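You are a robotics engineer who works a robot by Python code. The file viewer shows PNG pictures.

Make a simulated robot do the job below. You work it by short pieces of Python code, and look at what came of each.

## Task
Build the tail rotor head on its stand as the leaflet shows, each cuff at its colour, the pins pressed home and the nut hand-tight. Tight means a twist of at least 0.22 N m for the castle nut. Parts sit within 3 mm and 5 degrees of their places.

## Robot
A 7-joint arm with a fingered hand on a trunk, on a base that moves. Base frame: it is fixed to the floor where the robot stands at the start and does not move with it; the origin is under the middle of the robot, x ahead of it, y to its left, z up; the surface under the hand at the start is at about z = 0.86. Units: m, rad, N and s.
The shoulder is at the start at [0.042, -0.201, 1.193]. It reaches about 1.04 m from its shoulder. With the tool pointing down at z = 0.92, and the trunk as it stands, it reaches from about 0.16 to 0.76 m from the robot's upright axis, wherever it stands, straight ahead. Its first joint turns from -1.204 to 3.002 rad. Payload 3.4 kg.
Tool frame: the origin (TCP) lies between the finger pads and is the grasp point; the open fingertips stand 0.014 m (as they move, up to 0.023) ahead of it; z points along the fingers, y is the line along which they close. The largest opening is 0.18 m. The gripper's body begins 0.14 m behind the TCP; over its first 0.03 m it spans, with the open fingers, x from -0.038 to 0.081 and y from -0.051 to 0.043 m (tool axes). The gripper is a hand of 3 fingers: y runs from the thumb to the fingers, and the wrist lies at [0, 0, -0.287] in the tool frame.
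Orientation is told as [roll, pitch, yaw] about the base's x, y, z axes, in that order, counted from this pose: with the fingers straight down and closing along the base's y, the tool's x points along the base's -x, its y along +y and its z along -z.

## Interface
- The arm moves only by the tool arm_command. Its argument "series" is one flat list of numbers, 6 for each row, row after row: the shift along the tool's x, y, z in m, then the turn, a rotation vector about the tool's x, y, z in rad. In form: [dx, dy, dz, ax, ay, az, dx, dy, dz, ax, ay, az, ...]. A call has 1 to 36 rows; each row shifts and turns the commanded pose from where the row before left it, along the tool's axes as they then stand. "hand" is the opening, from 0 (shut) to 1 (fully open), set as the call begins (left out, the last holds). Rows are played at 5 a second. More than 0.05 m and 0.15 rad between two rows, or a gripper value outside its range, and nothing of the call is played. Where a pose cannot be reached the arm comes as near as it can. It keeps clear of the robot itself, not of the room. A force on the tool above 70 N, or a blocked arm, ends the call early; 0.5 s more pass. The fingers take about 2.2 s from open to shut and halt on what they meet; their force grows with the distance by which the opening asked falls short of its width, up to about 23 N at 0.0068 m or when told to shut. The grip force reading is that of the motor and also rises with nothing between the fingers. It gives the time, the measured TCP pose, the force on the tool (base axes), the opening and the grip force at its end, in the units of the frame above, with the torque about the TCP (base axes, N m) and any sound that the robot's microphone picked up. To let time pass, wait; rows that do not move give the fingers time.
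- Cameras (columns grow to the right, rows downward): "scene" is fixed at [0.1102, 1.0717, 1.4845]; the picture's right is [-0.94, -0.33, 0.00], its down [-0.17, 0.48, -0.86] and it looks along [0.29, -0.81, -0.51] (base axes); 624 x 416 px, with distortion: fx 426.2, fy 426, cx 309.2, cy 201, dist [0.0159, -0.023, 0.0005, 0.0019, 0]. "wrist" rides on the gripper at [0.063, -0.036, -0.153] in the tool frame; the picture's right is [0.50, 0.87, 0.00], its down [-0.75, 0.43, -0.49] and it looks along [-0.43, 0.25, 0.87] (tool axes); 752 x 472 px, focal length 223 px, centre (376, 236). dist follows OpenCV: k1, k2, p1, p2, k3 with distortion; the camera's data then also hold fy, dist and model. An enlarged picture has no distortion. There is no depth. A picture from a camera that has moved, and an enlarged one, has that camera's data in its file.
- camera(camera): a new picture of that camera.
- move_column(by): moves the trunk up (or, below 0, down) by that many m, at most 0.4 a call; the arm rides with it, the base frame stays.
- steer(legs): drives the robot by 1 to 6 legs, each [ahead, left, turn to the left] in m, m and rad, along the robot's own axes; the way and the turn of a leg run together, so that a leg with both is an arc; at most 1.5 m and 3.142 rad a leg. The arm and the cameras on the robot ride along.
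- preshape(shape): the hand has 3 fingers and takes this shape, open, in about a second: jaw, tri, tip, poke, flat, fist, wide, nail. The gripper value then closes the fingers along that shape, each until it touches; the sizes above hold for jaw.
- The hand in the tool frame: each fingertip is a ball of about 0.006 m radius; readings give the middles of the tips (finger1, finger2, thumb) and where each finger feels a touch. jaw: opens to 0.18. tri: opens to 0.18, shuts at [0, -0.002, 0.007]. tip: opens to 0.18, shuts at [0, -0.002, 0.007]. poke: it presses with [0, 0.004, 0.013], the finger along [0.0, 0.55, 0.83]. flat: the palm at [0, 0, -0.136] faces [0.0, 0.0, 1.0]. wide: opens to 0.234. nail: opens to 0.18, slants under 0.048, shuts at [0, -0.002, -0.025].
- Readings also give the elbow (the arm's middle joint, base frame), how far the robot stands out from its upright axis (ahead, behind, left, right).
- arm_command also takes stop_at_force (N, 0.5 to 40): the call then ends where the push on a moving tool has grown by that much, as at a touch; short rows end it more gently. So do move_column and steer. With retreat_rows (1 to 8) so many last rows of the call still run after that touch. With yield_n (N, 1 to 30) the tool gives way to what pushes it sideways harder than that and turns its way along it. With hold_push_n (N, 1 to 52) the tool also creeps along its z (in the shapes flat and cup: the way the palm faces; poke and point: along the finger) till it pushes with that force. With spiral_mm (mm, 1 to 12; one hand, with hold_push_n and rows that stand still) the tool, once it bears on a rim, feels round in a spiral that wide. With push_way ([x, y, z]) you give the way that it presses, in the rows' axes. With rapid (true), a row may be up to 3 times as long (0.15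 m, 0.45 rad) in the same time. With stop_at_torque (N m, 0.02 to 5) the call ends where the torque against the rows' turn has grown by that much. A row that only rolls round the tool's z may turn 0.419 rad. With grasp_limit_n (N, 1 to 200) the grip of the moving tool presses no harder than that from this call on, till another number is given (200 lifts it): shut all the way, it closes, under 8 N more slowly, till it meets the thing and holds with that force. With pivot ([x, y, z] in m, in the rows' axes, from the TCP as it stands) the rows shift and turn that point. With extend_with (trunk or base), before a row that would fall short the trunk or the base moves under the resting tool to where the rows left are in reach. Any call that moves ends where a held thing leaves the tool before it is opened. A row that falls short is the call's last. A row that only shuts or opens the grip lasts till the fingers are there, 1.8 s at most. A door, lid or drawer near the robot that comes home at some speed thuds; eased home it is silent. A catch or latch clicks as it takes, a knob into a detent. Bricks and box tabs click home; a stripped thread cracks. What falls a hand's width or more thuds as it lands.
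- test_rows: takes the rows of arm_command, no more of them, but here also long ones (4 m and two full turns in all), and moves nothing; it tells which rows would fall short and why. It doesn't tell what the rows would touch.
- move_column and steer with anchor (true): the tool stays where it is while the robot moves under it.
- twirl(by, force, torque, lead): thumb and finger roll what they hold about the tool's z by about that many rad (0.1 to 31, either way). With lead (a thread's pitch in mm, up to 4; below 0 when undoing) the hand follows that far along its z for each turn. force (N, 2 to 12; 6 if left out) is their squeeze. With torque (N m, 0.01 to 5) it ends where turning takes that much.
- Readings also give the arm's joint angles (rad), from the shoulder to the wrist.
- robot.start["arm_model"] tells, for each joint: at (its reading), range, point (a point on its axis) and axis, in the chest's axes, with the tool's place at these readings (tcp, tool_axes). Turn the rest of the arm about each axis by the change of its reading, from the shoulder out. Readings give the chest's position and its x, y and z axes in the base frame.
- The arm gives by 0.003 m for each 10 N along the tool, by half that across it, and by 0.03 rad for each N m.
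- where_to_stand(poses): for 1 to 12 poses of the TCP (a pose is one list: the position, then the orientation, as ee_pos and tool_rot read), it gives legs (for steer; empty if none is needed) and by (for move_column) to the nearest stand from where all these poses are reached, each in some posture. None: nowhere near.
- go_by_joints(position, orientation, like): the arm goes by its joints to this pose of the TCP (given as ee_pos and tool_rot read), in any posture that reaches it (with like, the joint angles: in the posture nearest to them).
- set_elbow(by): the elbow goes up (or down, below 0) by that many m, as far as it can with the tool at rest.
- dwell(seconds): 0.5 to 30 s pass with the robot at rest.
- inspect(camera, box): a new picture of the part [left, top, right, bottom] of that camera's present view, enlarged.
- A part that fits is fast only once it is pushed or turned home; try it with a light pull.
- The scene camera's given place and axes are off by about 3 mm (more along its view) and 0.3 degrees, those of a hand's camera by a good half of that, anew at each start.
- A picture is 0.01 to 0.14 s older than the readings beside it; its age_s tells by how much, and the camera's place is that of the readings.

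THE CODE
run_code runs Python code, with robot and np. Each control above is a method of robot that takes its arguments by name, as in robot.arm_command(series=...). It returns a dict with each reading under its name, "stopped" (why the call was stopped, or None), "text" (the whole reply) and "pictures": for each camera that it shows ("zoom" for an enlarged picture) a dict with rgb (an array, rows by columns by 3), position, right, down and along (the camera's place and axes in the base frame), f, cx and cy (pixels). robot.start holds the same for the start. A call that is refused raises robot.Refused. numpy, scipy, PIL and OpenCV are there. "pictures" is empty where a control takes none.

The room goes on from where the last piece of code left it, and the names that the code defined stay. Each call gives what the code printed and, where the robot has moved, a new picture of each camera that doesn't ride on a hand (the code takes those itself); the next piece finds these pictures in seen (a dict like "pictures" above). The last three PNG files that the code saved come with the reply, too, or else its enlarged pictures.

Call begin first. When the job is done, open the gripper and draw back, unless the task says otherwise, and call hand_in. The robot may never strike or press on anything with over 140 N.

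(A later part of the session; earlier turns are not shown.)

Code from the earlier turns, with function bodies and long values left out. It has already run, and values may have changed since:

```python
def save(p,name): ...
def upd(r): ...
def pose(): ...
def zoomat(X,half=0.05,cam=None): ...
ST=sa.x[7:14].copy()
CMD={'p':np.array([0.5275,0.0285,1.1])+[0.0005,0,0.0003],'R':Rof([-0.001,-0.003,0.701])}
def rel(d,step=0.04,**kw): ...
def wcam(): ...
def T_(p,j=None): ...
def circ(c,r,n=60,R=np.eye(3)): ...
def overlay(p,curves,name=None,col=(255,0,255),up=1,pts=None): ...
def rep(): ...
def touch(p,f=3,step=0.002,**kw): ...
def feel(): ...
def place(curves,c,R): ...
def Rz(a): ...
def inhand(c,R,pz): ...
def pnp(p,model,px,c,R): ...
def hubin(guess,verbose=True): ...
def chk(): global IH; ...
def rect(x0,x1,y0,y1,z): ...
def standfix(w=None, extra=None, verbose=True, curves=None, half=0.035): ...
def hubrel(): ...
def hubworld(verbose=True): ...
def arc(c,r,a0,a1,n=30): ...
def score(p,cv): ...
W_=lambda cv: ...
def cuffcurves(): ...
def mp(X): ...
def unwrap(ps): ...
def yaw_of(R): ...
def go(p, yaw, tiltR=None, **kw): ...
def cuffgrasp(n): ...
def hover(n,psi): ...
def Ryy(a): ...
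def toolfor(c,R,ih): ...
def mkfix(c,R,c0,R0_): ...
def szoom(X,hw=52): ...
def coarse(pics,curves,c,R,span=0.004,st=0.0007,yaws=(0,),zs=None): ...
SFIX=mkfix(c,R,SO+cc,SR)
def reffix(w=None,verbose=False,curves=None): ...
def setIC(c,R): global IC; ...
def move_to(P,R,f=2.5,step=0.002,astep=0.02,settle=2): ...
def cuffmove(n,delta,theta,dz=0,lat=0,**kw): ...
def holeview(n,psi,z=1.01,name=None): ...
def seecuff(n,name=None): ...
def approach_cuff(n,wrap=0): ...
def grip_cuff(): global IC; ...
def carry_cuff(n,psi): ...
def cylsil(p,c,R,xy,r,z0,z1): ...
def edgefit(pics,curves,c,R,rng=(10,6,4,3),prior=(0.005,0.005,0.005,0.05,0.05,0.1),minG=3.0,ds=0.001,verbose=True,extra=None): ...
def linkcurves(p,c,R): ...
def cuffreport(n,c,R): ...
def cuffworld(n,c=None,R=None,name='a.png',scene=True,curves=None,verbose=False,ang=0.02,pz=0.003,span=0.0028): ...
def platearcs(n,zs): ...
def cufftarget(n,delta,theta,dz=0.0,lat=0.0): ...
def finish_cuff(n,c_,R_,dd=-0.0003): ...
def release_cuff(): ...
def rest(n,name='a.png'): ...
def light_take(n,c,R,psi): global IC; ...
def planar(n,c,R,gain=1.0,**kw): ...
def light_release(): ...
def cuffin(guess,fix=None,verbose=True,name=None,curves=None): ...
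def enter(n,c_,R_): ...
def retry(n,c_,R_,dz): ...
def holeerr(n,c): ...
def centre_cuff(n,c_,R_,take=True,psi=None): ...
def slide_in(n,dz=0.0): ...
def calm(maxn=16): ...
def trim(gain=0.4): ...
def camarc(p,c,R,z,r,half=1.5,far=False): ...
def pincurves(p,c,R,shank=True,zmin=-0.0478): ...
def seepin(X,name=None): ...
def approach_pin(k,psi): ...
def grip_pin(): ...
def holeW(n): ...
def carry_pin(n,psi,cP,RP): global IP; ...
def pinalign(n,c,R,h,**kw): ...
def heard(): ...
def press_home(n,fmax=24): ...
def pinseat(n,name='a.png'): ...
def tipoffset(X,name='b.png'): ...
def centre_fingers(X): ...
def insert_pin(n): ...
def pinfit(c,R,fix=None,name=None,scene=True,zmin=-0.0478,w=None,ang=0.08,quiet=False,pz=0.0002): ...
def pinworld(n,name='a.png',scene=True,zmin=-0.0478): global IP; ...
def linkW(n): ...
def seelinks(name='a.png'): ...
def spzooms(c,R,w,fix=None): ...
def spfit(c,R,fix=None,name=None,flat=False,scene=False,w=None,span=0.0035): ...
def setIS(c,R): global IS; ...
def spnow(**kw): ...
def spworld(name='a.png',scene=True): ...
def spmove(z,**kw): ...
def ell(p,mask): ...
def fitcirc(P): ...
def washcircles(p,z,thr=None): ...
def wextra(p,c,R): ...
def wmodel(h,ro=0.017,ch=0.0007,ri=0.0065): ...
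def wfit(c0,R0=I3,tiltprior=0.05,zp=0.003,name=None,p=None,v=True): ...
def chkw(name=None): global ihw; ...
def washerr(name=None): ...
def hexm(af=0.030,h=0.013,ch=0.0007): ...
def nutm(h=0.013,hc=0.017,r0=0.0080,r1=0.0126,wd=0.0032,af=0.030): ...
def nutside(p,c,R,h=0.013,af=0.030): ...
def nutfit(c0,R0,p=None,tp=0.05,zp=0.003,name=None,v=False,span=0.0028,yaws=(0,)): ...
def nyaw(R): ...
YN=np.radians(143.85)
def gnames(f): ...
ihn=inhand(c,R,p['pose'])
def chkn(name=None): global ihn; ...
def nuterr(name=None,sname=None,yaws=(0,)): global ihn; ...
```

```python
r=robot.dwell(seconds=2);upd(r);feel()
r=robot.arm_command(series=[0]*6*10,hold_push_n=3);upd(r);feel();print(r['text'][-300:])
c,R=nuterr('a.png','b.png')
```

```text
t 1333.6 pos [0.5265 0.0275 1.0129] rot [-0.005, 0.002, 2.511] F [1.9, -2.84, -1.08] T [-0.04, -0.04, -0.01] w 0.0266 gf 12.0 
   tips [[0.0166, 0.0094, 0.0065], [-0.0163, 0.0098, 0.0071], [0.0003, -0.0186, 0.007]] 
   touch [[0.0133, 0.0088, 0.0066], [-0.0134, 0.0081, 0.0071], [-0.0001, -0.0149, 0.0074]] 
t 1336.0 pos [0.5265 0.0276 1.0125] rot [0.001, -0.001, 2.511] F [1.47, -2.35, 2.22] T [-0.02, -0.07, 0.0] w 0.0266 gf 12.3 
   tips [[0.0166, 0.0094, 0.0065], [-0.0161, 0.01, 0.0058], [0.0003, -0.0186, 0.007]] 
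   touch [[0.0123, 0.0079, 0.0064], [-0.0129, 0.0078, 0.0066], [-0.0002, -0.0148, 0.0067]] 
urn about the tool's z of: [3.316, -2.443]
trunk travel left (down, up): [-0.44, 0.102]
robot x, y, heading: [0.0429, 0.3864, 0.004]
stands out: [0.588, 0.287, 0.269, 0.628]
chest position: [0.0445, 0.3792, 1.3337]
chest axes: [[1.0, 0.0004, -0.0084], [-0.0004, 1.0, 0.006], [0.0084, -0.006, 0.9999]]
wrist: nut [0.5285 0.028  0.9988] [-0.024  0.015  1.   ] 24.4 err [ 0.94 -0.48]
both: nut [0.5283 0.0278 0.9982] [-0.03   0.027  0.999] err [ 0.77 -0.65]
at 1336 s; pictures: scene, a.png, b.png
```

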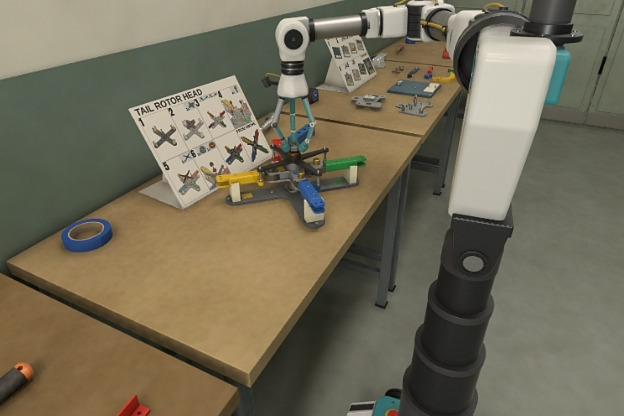

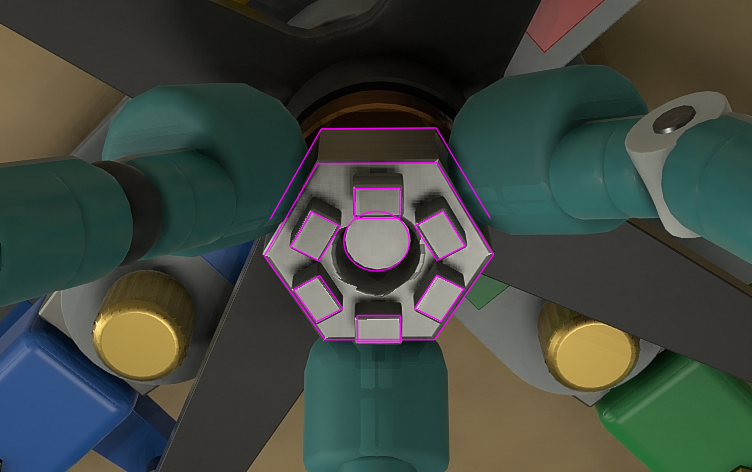

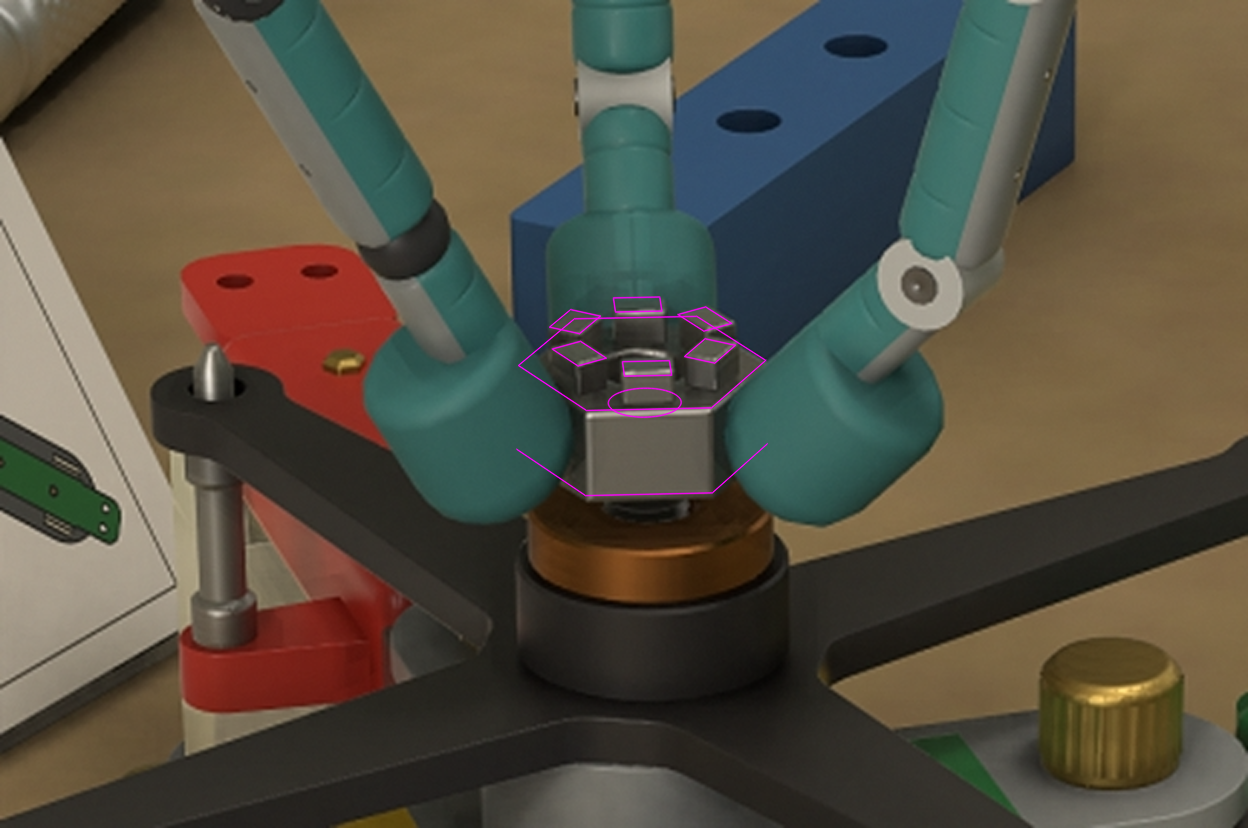

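```python
def rows(rw,**kw):
    r=robot.arm_command(series=[float(x) for x in np.array(rw,float).ravel()],**kw);upd(r);return r
def shift(d,n=5,**kw):
    Rr=pose()[1];return rows([list(Rr.T@np.array(d))+[0,0,0]]+[[0]*6]*n,**kw)
shift([0.0006,-0.0009,0],8,hold_push_n=3);feel()
c,R=nuterr('a.png','b.png')
```

```text
t 1338.4 pos [0.5264 0.0273 1.0124] rot [0.001, -0.001, 2.511] F [1.26, -0.7, 2.06] T [-0.04, 0.0, 0.0] w 0.027 gf 12.0 
   tips [[0.0166, 0.0094, 0.0065], [-0.0165, 0.0091, 0.0058], [0.0003, -0.0186, 0.007]] 
   touch [[0.0135, 0.0071, 0.0071], [-0.0129, 0.0065, 0.0062], [0.0002, -0.0149, 0.0065]] 
wrist: nut [0.5285 0.028  0.9989] [-0.025  0.013  1.   ] 24.3 err [ 0.98 -0.44]
both: nut [0.5283 0.0278 0.9983] [-0.032  0.032  0.999] err [ 0.81 -0.69]
at 1338 s; pictures: scene, a.png, b.png
```

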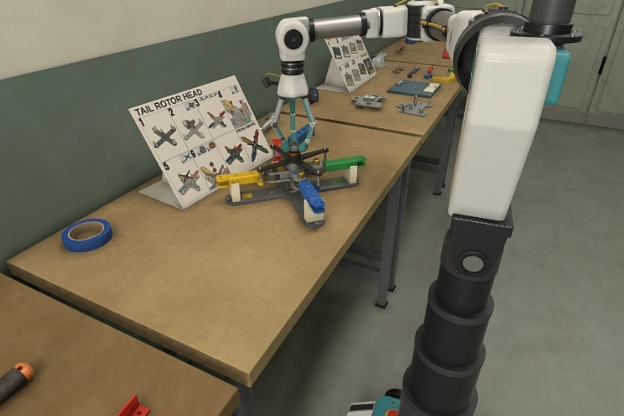

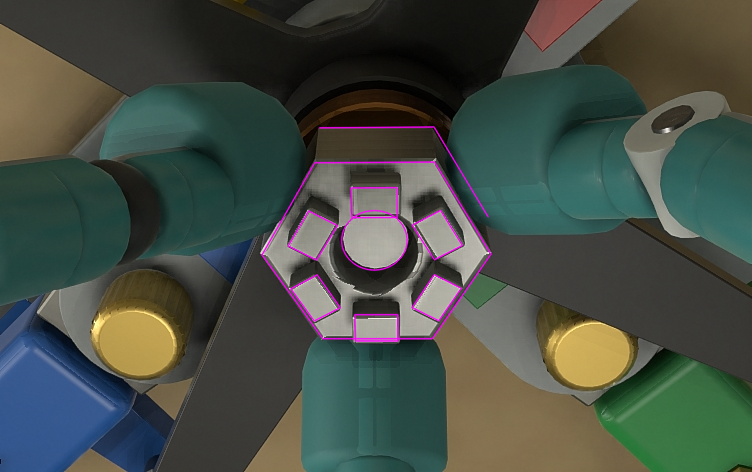

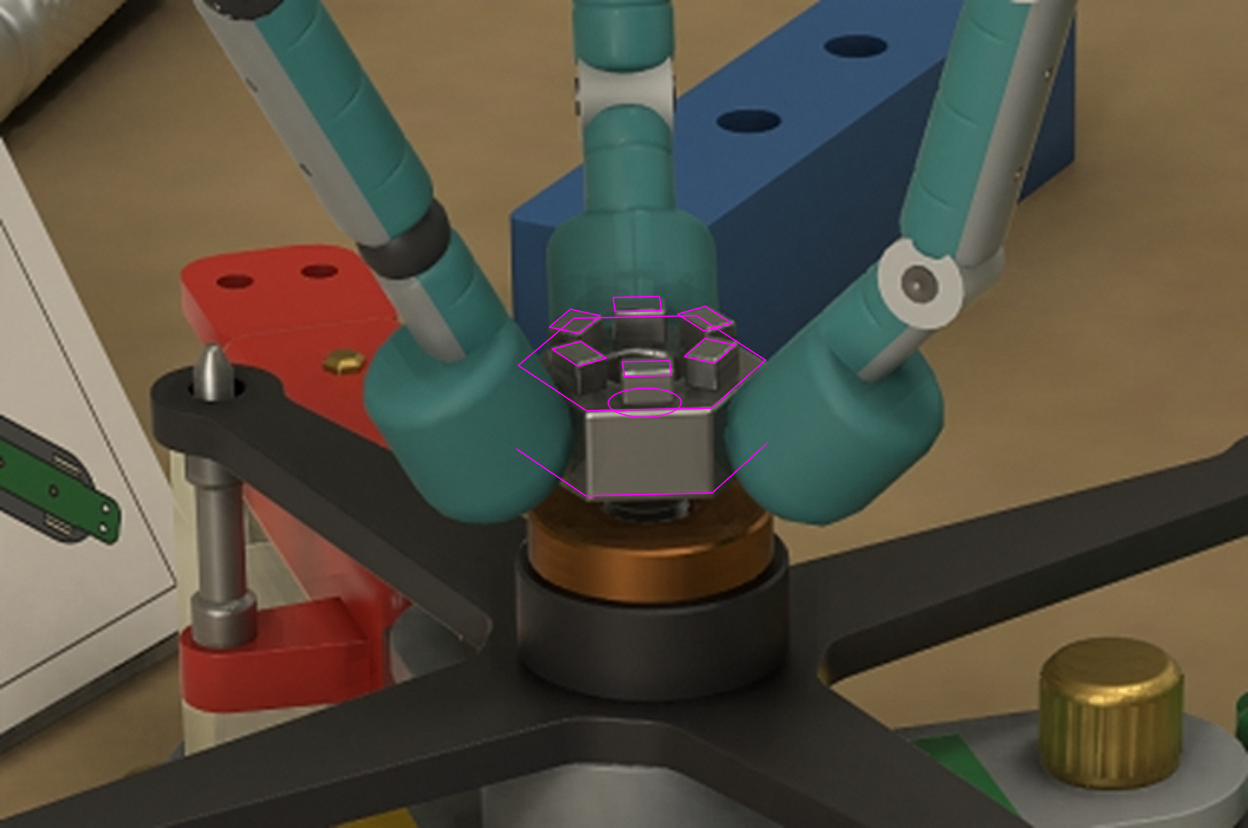

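```python
def roll(a,step=0.15,push=3,tq=0.12,dz=0.0,n0=2,**kw):
    n=int(np.ceil(abs(a)/step));rw=[[0,0,dz/n,0,0,a/n]]*n+[[0]*6]*n0
    k=dict(kw)
    if push: k['hold_push_n']=push
    if tq: k['stop_at_torque']=tq
    r=rows(rw,**k)
    print('t',r['t'],'pos',r['ee_pos'],'rot',r['tool_rot'],'F',r.get('mean force',r['force']),'T',r['ft_torque'],'w',r['grip_width'],'gf',r['gripper_force'],'q7',r['joint angles'][6],r['stopped'] or '',heard() or '')
    return r
for i in range(2): roll(-np.pi/3,0.12)
c,R=nuterr('a.png','b.png')
```

```text
t 1339.8 pos [0.5274, 0.0278, 1.013] rot [-0.002, -0.001, 2.778] F [1.2, -0.9, -0.6] T [-0.02, 0.0, -0.13] w 0.0262 gf 11.7 q7 -0.719 stopped in row 4: the torque grew by the amount asked; the commanded pose is now the measured one 
t 1340.7 pos [0.5276, 0.0273, 1.0131] rot [-0.002, -0.003, 2.84] F [-1.1, 0.7, -0.5] T [0.0, -0.01, -0.24] w 0.0271 gf 12.6 q7 -0.784 stopped in row 3: the torque grew by the amount asked; the commanded pose is now the measured one 
wrist: nut [0.5302 0.0305 0.9974] [-0.006  0.019  1.   ] 43.1 err [2.64 2.  ]
both: nut [0.5305 0.031  0.9978] [-0.018 -0.007  1.   ] err [2.98 2.51]
at 1341 s; pictures: scene, a.png, b.png
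```

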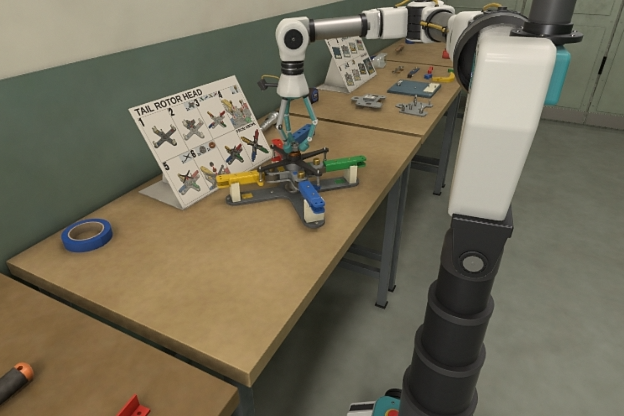

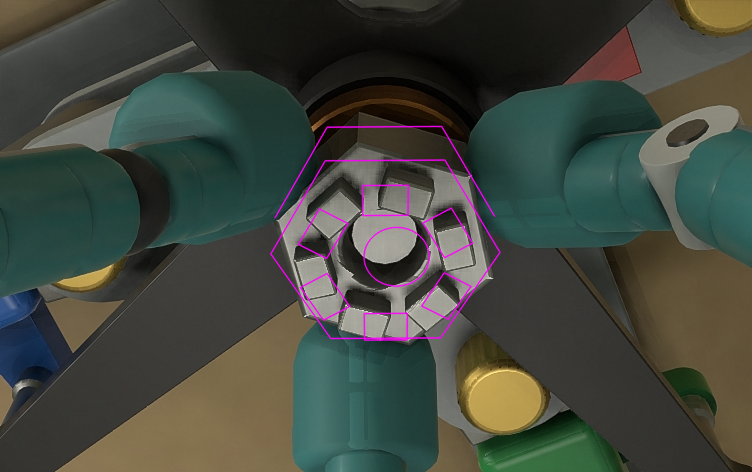

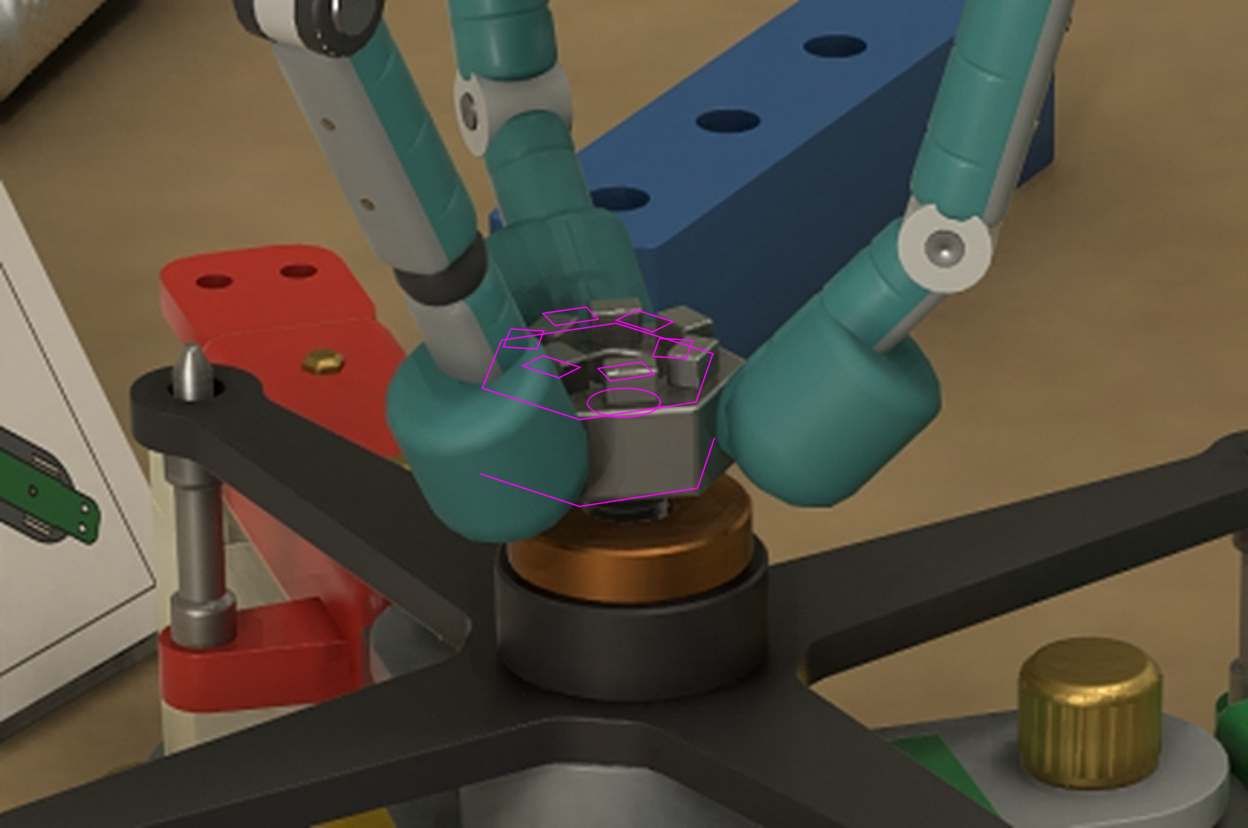

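```python
roll(0.33,0.08,push=None,tq=None,n0=4)
c,R=nuterr()
roll(0.4,0.06,push=3,tq=0.10,n0=3)
c,R=nuterr('a.png','b.png',yaws=(0,0.1,0.2,0.3,0.4))
```

```text
t 1343.0 pos [0.5271, 0.0272, 1.0134] rot [-0.003, -0.002, 2.523] F [-4.76, 0.78, -1.4] T [0.0, 0.02, 0.02] w 0.0269 gf 12.0 q7 -0.468  
wrist: nut [0.5285 0.0281 0.9989] [-0.024  0.01   1.   ] 26.5 err [ 0.99 -0.4 ]
both: nut [0.5283 0.0278 0.9982] [-0.03   0.028  0.999] err [ 0.8  -0.65]
t 1345.2 pos [0.5275, 0.0272, 1.0119] rot [-0.003, -0.002, 2.128] F [-1.81, -2.0, 2.45] T [-0.01, -0.03, 0.04] w 0.0269 gf 11.9 q7 -0.073  
wrist: nut [0.5284 0.0277 0.9989] [-0.016  0.018  1.   ] -1.6 err [ 0.88 -0.82]
both: nut [0.5281 0.028  0.9981] [-0.018  0.01   1.   ] err [ 0.6  -0.53]
at 1345 s; pictures: scene, a.png, b.png
```

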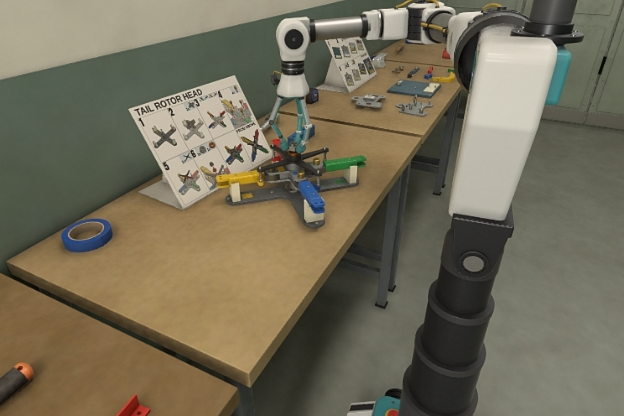

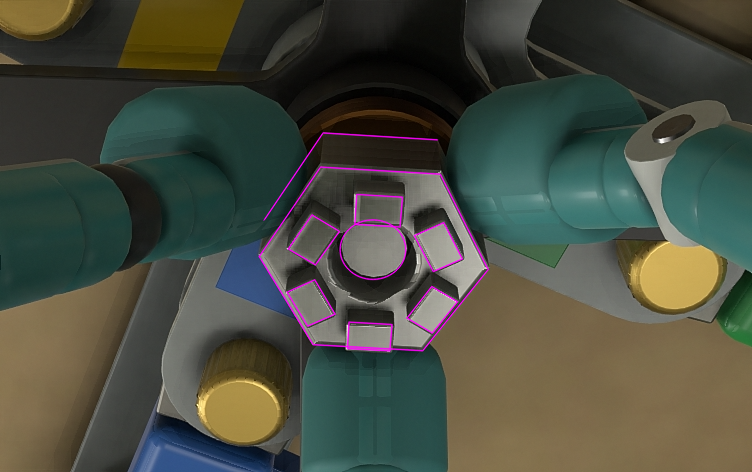

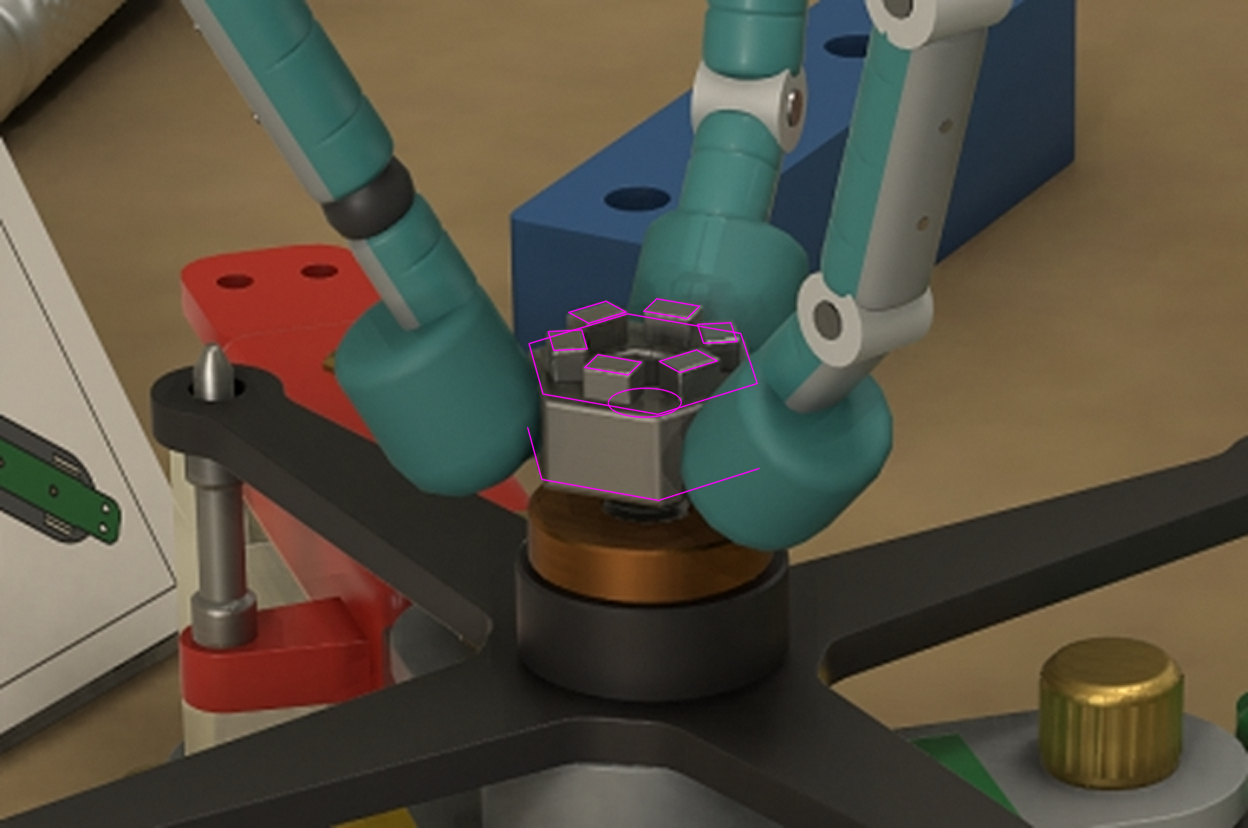

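```python
for i in range(3):
    r=roll(0.92,0.12,push=2.5,tq=0.12,n0=3)
    if r['stopped']: break
def nutscene(c0,yaw0,name=None):
    ps=SFIX(szoom([*ST[:2],1.0],30));best=None
    c,R=coarse([ps],nutm(),np.array(c0),Rz(yaw0),span=0.0001,st=0.001,yaws=np.radians(np.arange(-30,30,3)),zs=np.arange(-0.009,0.002,0.0005))
    c,R=edgefit([ps],nutm(),c,R,rng=(4,3,3),prior=(0.0002,0.0002,0.003,0.02,0.02,0.05),verbose=False,extra=nutside)
    print('scene nut',c.round(4),R[:,2].round(3),round(nyaw(R)%60,1))
    if name: overlay(ps,place(nutm()+nutside(ps,c,R),c,R),name,up=2)
    return c,R
c,R=nuterr('a.png','b.png',yaws=(-0.1,0,0.1))
```

```text
t 1347.6 pos [0.5273, 0.0274, 1.0118] rot [0.005, -0.002, 1.207] F [-3.67, -1.12, 1.37] T [-0.04, -0.01, 0.03] w 0.0269 gf 12.0 q7 0.845  
t 1350.0 pos [0.528, 0.028, 1.0105] rot [0.004, 0.001, 0.283] F [-2.67, -0.21, 1.74] T [-0.03, 0.03, 0.04] w 0.0269 gf 12.5 q7 1.772  
t 1352.8 pos [0.5282, 0.0283, 1.0104] rot [0.001, -0.001, -0.637] F [-2.69, 1.04, 1.8] T [-0.02, 0.03, 0.01] w 0.0269 gf 12.3 q7 2.693  
wrist: nut [0.5264 0.0287 0.9993] [ 0.002 -0.001  1.   ] -158.8 err [-1.14  0.2 ]
both: nut [0.5263 0.0287 0.9995] [ 0.001 -0.008  1.   ] err [-1.22  0.26]
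at 1353 s; pictures: scene, a.png, b.png
```

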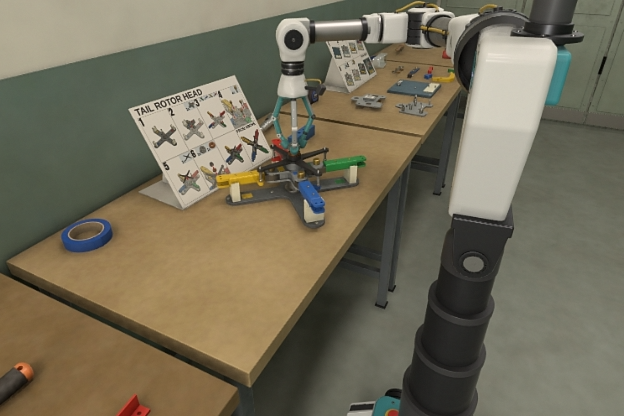

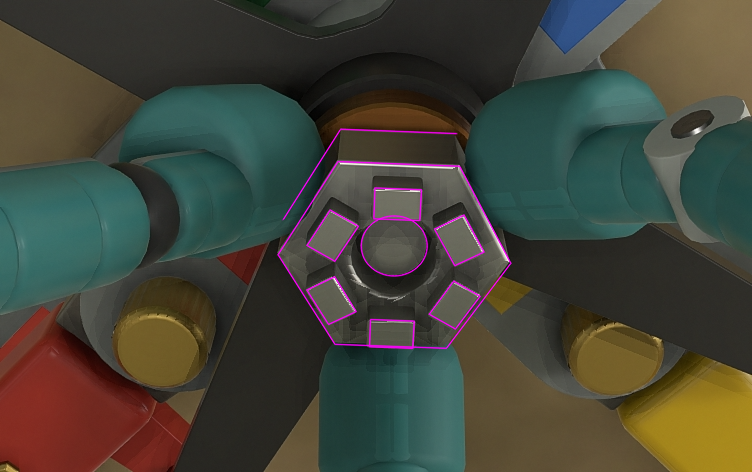

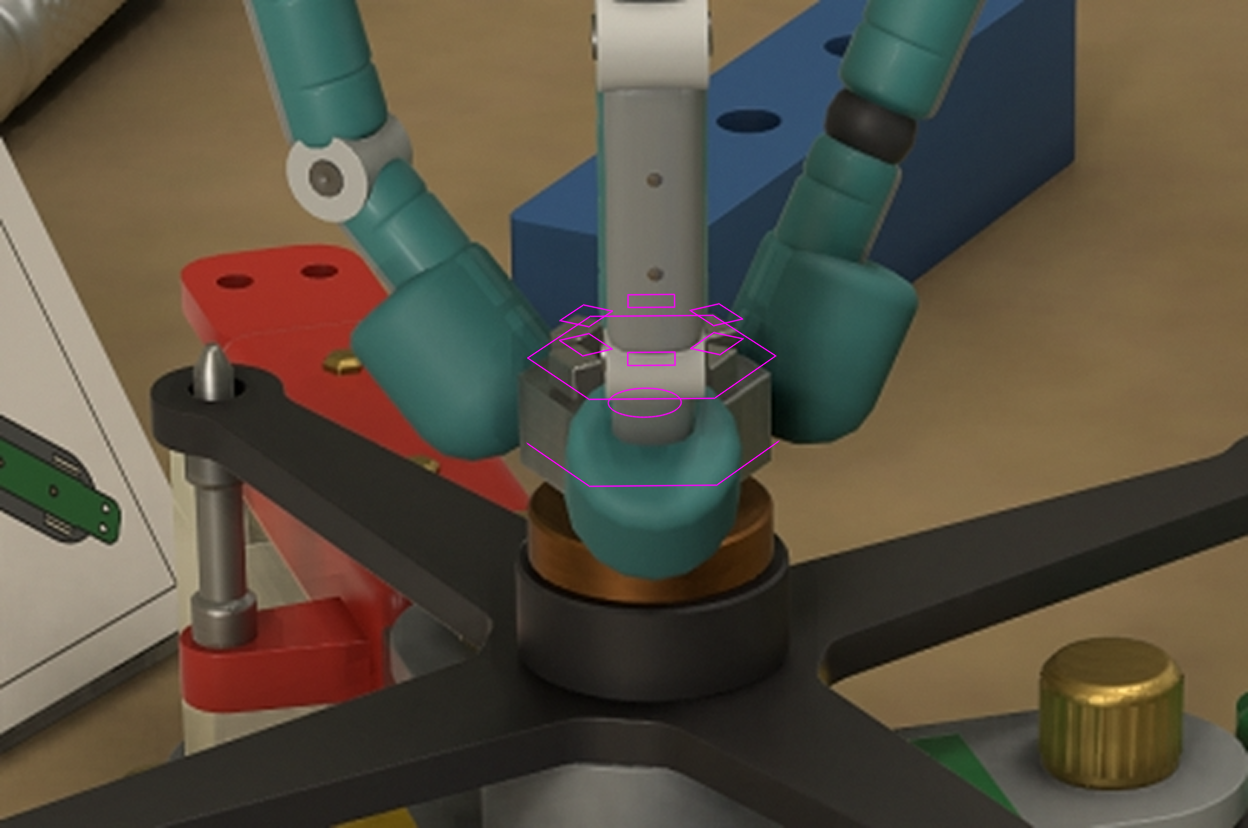

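```python
def rewind(ztarget,dxy=(0,0),a=-5*np.pi/3,g=14):
    rows([[0]*6]*5,hand=0.28)
    P,Rr=pose();d=np.array([dxy[0],dxy[1],ztarget-P[2]])
    rows([list(Rr.T@d)+[0,0,0]])
    roll(a,0.33,push=None,tq=None,n0=3)
    rows([[0]*6]*9,hand=0,grasp_limit_n=g);feel()
rewind(1.012,(-0.0008,0.0001))
c,R=nutscene([0.5277,0.0283,0.9982],np.radians(23),'b.png')
save(zoomat([*ST[:2],1.005],0.035),'a.png')
```

```text
t 1359.4 pos [0.5274, 0.0275, 1.0113] rot [0.001, 0.004, -1.687] F [0.18, -0.12, -0.07] T [-0.02, 0.0, 0.0] w 0.0509 gf 0.1 q7 -2.545  
t 1362.4 pos [0.5277 0.0273 1.0114] rot [0.001, 0.004, -1.689] F [-0.15, -0.71, 0.02] T [-0.01, -0.06, -0.03] w 0.0276 gf 9.9 
   tips [[0.0162, 0.01, 0.0064], [-0.0158, 0.0088, 0.0069], [-0.0004, -0.0188, 0.0068]] 
   touch [[0.0136, 0.0085, 0.0065], [-0.0116, 0.0073, 0.0064], [-0.0005, -0.0158, 0.0077]] 
scene nut [0.5276 0.0282 0.9971] [-0.002  0.02   1.   ] 20.3
at 1362 s; pictures: scene, b.png, a.png
```

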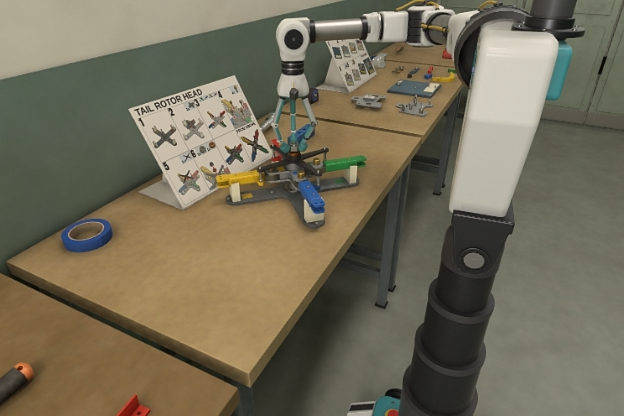

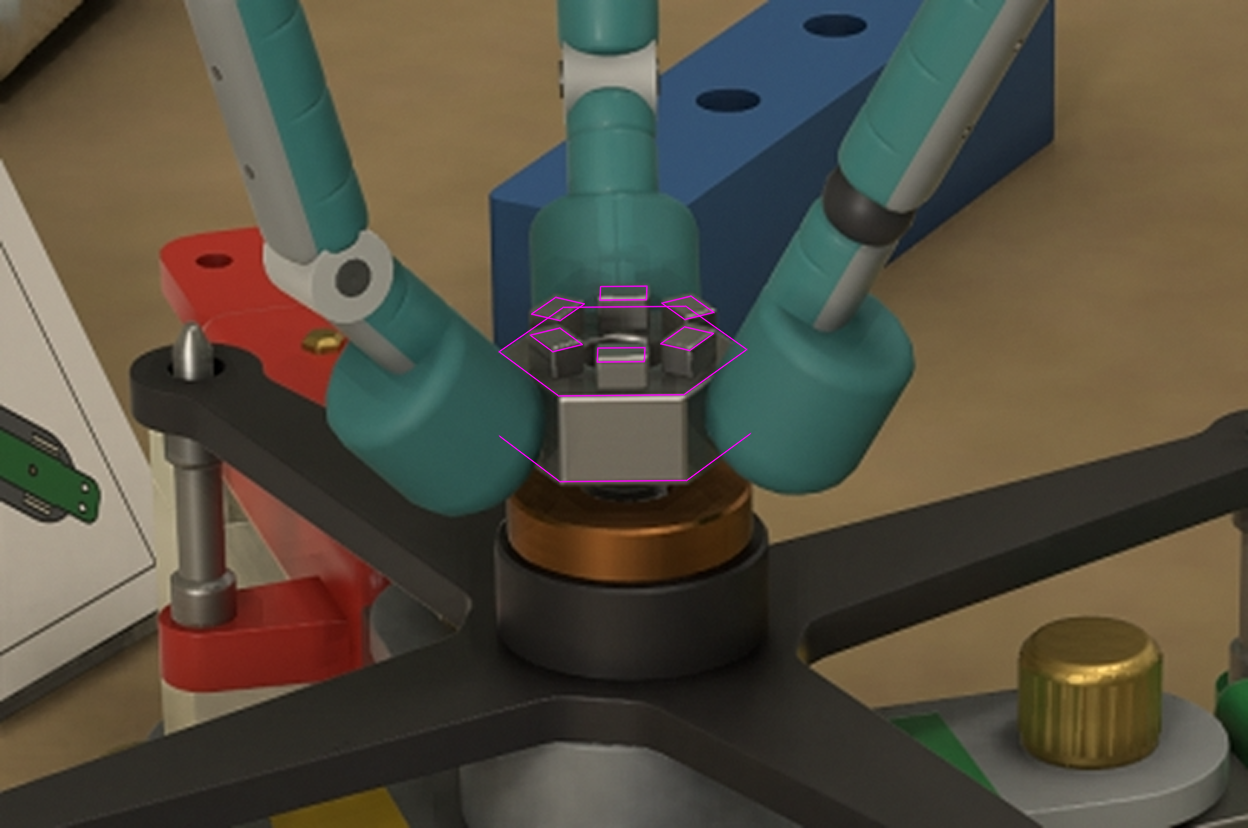

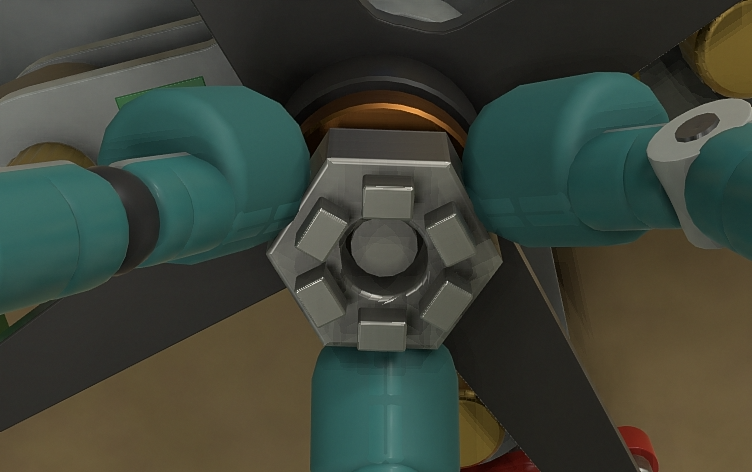

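```python
NZ=0.9971
def stroke(a=5*np.pi/3,step=0.17,tq=0.12):
    return roll(a,step,push=2,tq=tq,dz=0.00175*a/(2*np.pi),n0=3)
for i in range(2):
    r=stroke()
    if r['stopped']: break
    NZ-=0.00175*5/6
    rewind(NZ+0.0148)
    c,R=nutscene([0.5277,0.0283,NZ+0.002],np.radians(23),'b.png');print('expected',NZ)
```

```text
t 1369.8 pos [0.5284, 0.0283, 1.0105] rot [0.005, -0.004, -0.641] F [-0.38, -0.19, 2.17] T [0.05, -0.04, 0.01] w 0.0276 gf 13.7 q7 2.688  
t 1376.3 pos [0.5264, 0.028, 1.0108] rot [0.002, 0.001, -1.689] F [-0.03, 0.01, -0.07] T [0.0, -0.02, 0.01] w 0.0513 gf 0.1 q7 -2.546  
t 1379.2 pos [0.5279 0.0276 1.0089] rot [0.002, 0.001, -1.691] F [-0.39, -0.22, 0.07] T [0.01, -0.01, 0.01] w 0.0266 gf 9.7 
   tips [[0.0153, 0.0096, 0.0071], [-0.0156, 0.0095, 0.0067], [-0.0006, -0.0186, 0.0074]] 
   touch [[0.0137, 0.0079, 0.007], [-0.0134, 0.0068, 0.0063], [-0.0001, -0.0143, 0.0068]] 
scene nut [0.5275 0.0282 0.9959] [-0.002  0.032  0.999] 20.4
expected 0.9956416666666666
t 1386.2 pos [0.5275, 0.0271, 1.0086] rot [0.002, 0.0, -0.646] F [-0.48, -1.45, 1.36] T [-0.04, -0.05, 0.02] w 0.0268 gf 14.2 q7 2.683  
t 1392.8 pos [0.5275, 0.0287, 1.0084] rot [-0.003, 0.005, -1.689] F [-0.13, -0.39, -0.24] T [-0.01, -0.01, 0.0] w 0.0513 gf 0.0 q7 -2.553  
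t 1396.0 pos [0.5276 0.0286 1.0079] rot [-0.003, 0.005, -1.69] F [-0.17, -0.11, 0.1] T [0.01, -0.04, 0.0] w 0.0281 gf 14.5 
   tips [[0.0164, 0.0094, 0.0075], [-0.0161, 0.0079, 0.0066], [0.0, -0.0183, 0.006]] 
   touch [[0.0127, 0.0081, 0.0059], [-0.0122, 0.0081, 0.008], [0.0009, -0.0149, 0.0066]] 
scene nut [0.5276 0.0282 0.9941] [-0.004  0.009  1.   ] 22.6
expected 0.9941833333333333
at 1396 s; pictures: scene, b.png
```

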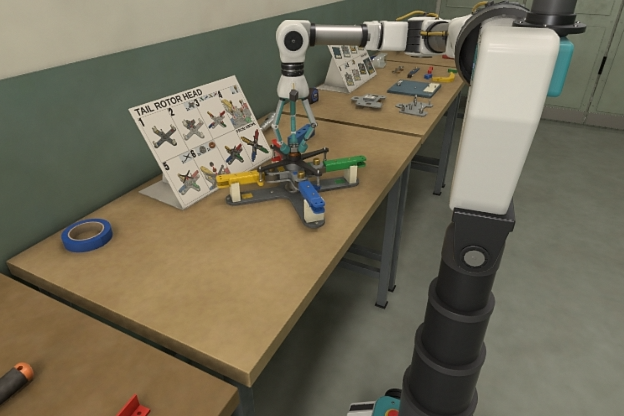

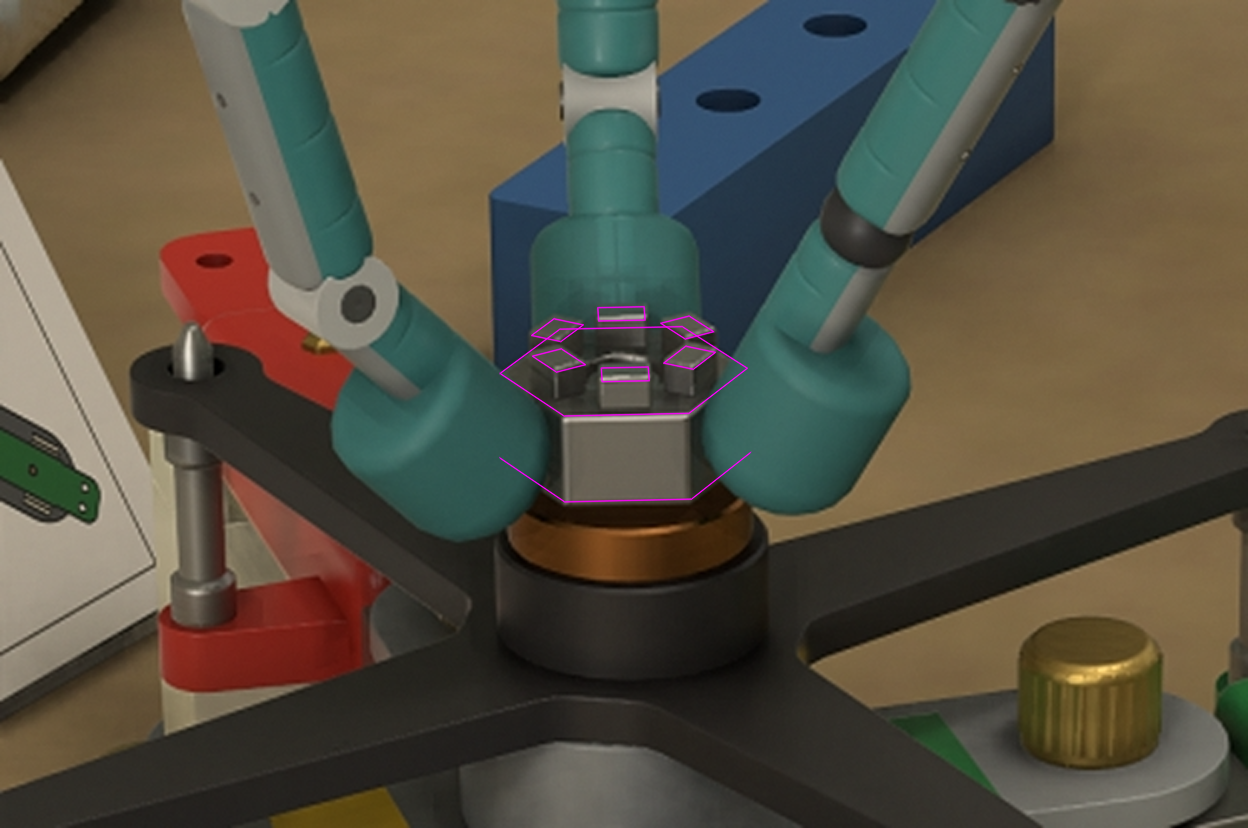

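```python
r=stroke()
if not r['stopped']:
    NZ-=0.00175*5/6
    rewind(NZ+0.0158,g=16)
    c,R=nutscene([0.5277,0.0283,NZ+0.002],np.radians(23),'b.png');print('expected',NZ)
    for i in range(2):
        r=stroke(5*np.pi/6,0.09)
        if r['stopped']: break
    if not r['stopped']:
        NZ-=0.00175*5/6
        rewind(NZ+0.0160,g=18)
        c,R=nutscene([0.5277,0.0283,NZ+0.002],np.radians(23),'b.png');print('expected',NZ)
```

```text
t 1403.1 pos [0.5265, 0.0267, 1.0064] rot [0.003, 0.001, -0.645] F [-2.4, -0.25, 1.83] T [0.02, 0.03, 0.02] w 0.0284 gf 13.9 q7 2.669  
t 1409.7 pos [0.5274, 0.0274, 1.0079] rot [0.006, 0.003, -1.688] F [-0.48, -0.02, -0.01] T [0.0, 0.0, 0.0] w 0.0503 gf 0.0 q7 -2.553  
t 1412.5 pos [0.5274 0.0273 1.0081] rot [0.005, 0.004, -1.691] F [-0.65, 0.22, -0.09] T [0.03, -0.01, 0.01] w 0.0276 gf 11.2 
   tips [[0.016, 0.01, 0.0075], [-0.0154, 0.0095, 0.0074], [0.0006, -0.0194, 0.0066]] 
   touch [[0.0128, 0.0085, 0.0078], [-0.0135, 0.0076, 0.0072], [0.0005, -0.0153, 0.0072]] 
scene nut [0.5276 0.0282 0.9927] [-0.002  0.013  1.   ] 22.5
expected 0.992725
t 1419.3 pos [0.5275, 0.0273, 1.0069] rot [0.0, -0.001, 1.978] F [-1.52, 0.25, 1.4] T [0.0, 0.03, 0.02] w 0.0278 gf 15.9 q7 0.052  
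t 1426.2 pos [0.5269, 0.0279, 1.0057] rot [-0.001, -0.001, -0.643] F [-0.58, 1.11, 1.97] T [0.05, 0.01, 0.03] w 0.0277 gf 15.4 q7 2.658  
t 1432.9 pos [0.5258, 0.0289, 1.0068] rot [0.003, 0.006, -1.692] F [-0.29, 0.2, -0.03] T [0.02, 0.0, 0.02] w 0.0502 gf 0.0 q7 -2.559  
t 1436.1 pos [0.5254 0.0287 1.0066] rot [0.0, 0.005, -1.692] F [-2.12, 0.44, 0.06] T [0.0, -0.01, -0.02] w 0.0259 gf 18.0 
   tips [[0.0157, 0.0097, 0.0066], [-0.0166, 0.0099, 0.0061], [0.0005, -0.0176, 0.0066]] 
   touch [[0.0131, 0.0084, 0.006], [-0.0133, 0.0074, 0.007], [0.0003, -0.0145, 0.0071]] 
scene nut [0.5276 0.0282 0.9912] [0.001 0.012 1.   ] 23.2
expected 0.9912666666666666
at 1436 s; pictures: scene, b.png
```

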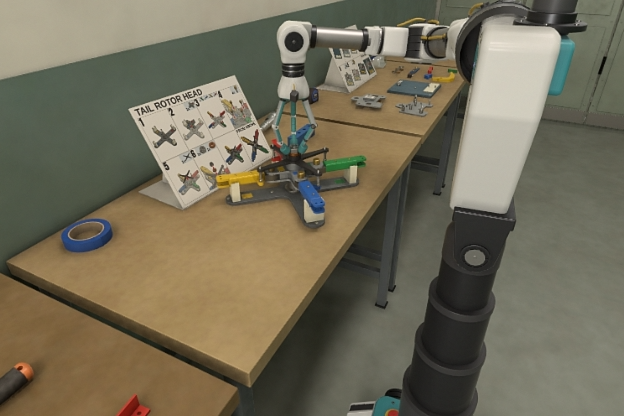

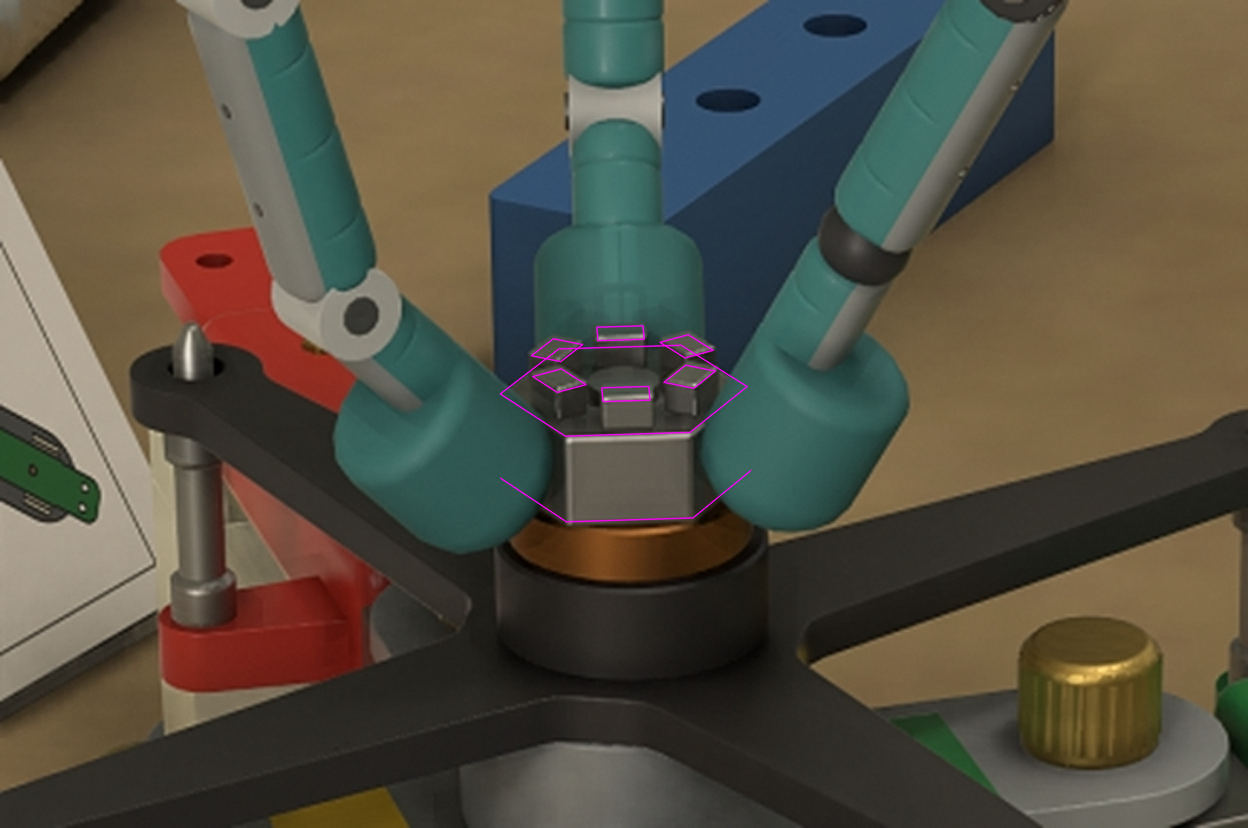

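```python
shift([0.0004,0,0],2)
for i in range(3):
    r=stroke(5*np.pi/9,0.06,tq=0.12)
    if r['stopped']: break
def tq(n=6):
    T=[];
    for k in range(n):
        r=robot.dwell(seconds=0.5);upd(r);T.append(r['ft_torque'][2])
    print('Tz',T,np.mean(T).round(3),'yaw',r['tool_rot'][2],'F',r.get('mean force'),heard());return np.mean(T)
tq(4)
save(zoomat([*ST[:2],1.0],0.035),'a.png');save(szoom([*ST[:2],0.99],30),'b.png')
```

```text
t 1444.4 pos [0.5268, 0.0285, 1.0038] rot [-0.005, -0.004, 3.09] F [-2.4, 0.3, 2.1] T [0.03, 0.07, 0.11] w 0.0261 gf 17.8 q7 -1.066 stopped in row 27: the torque grew by the amount asked; the commanded pose is now the measured one 
Tz [0.11, 0.1, 0.08, 0.08] 0.093 yaw 3.091 F [-2.14, 0.66, 0.99] []
at 1446 s; pictures: scene, a.png, b.png
```

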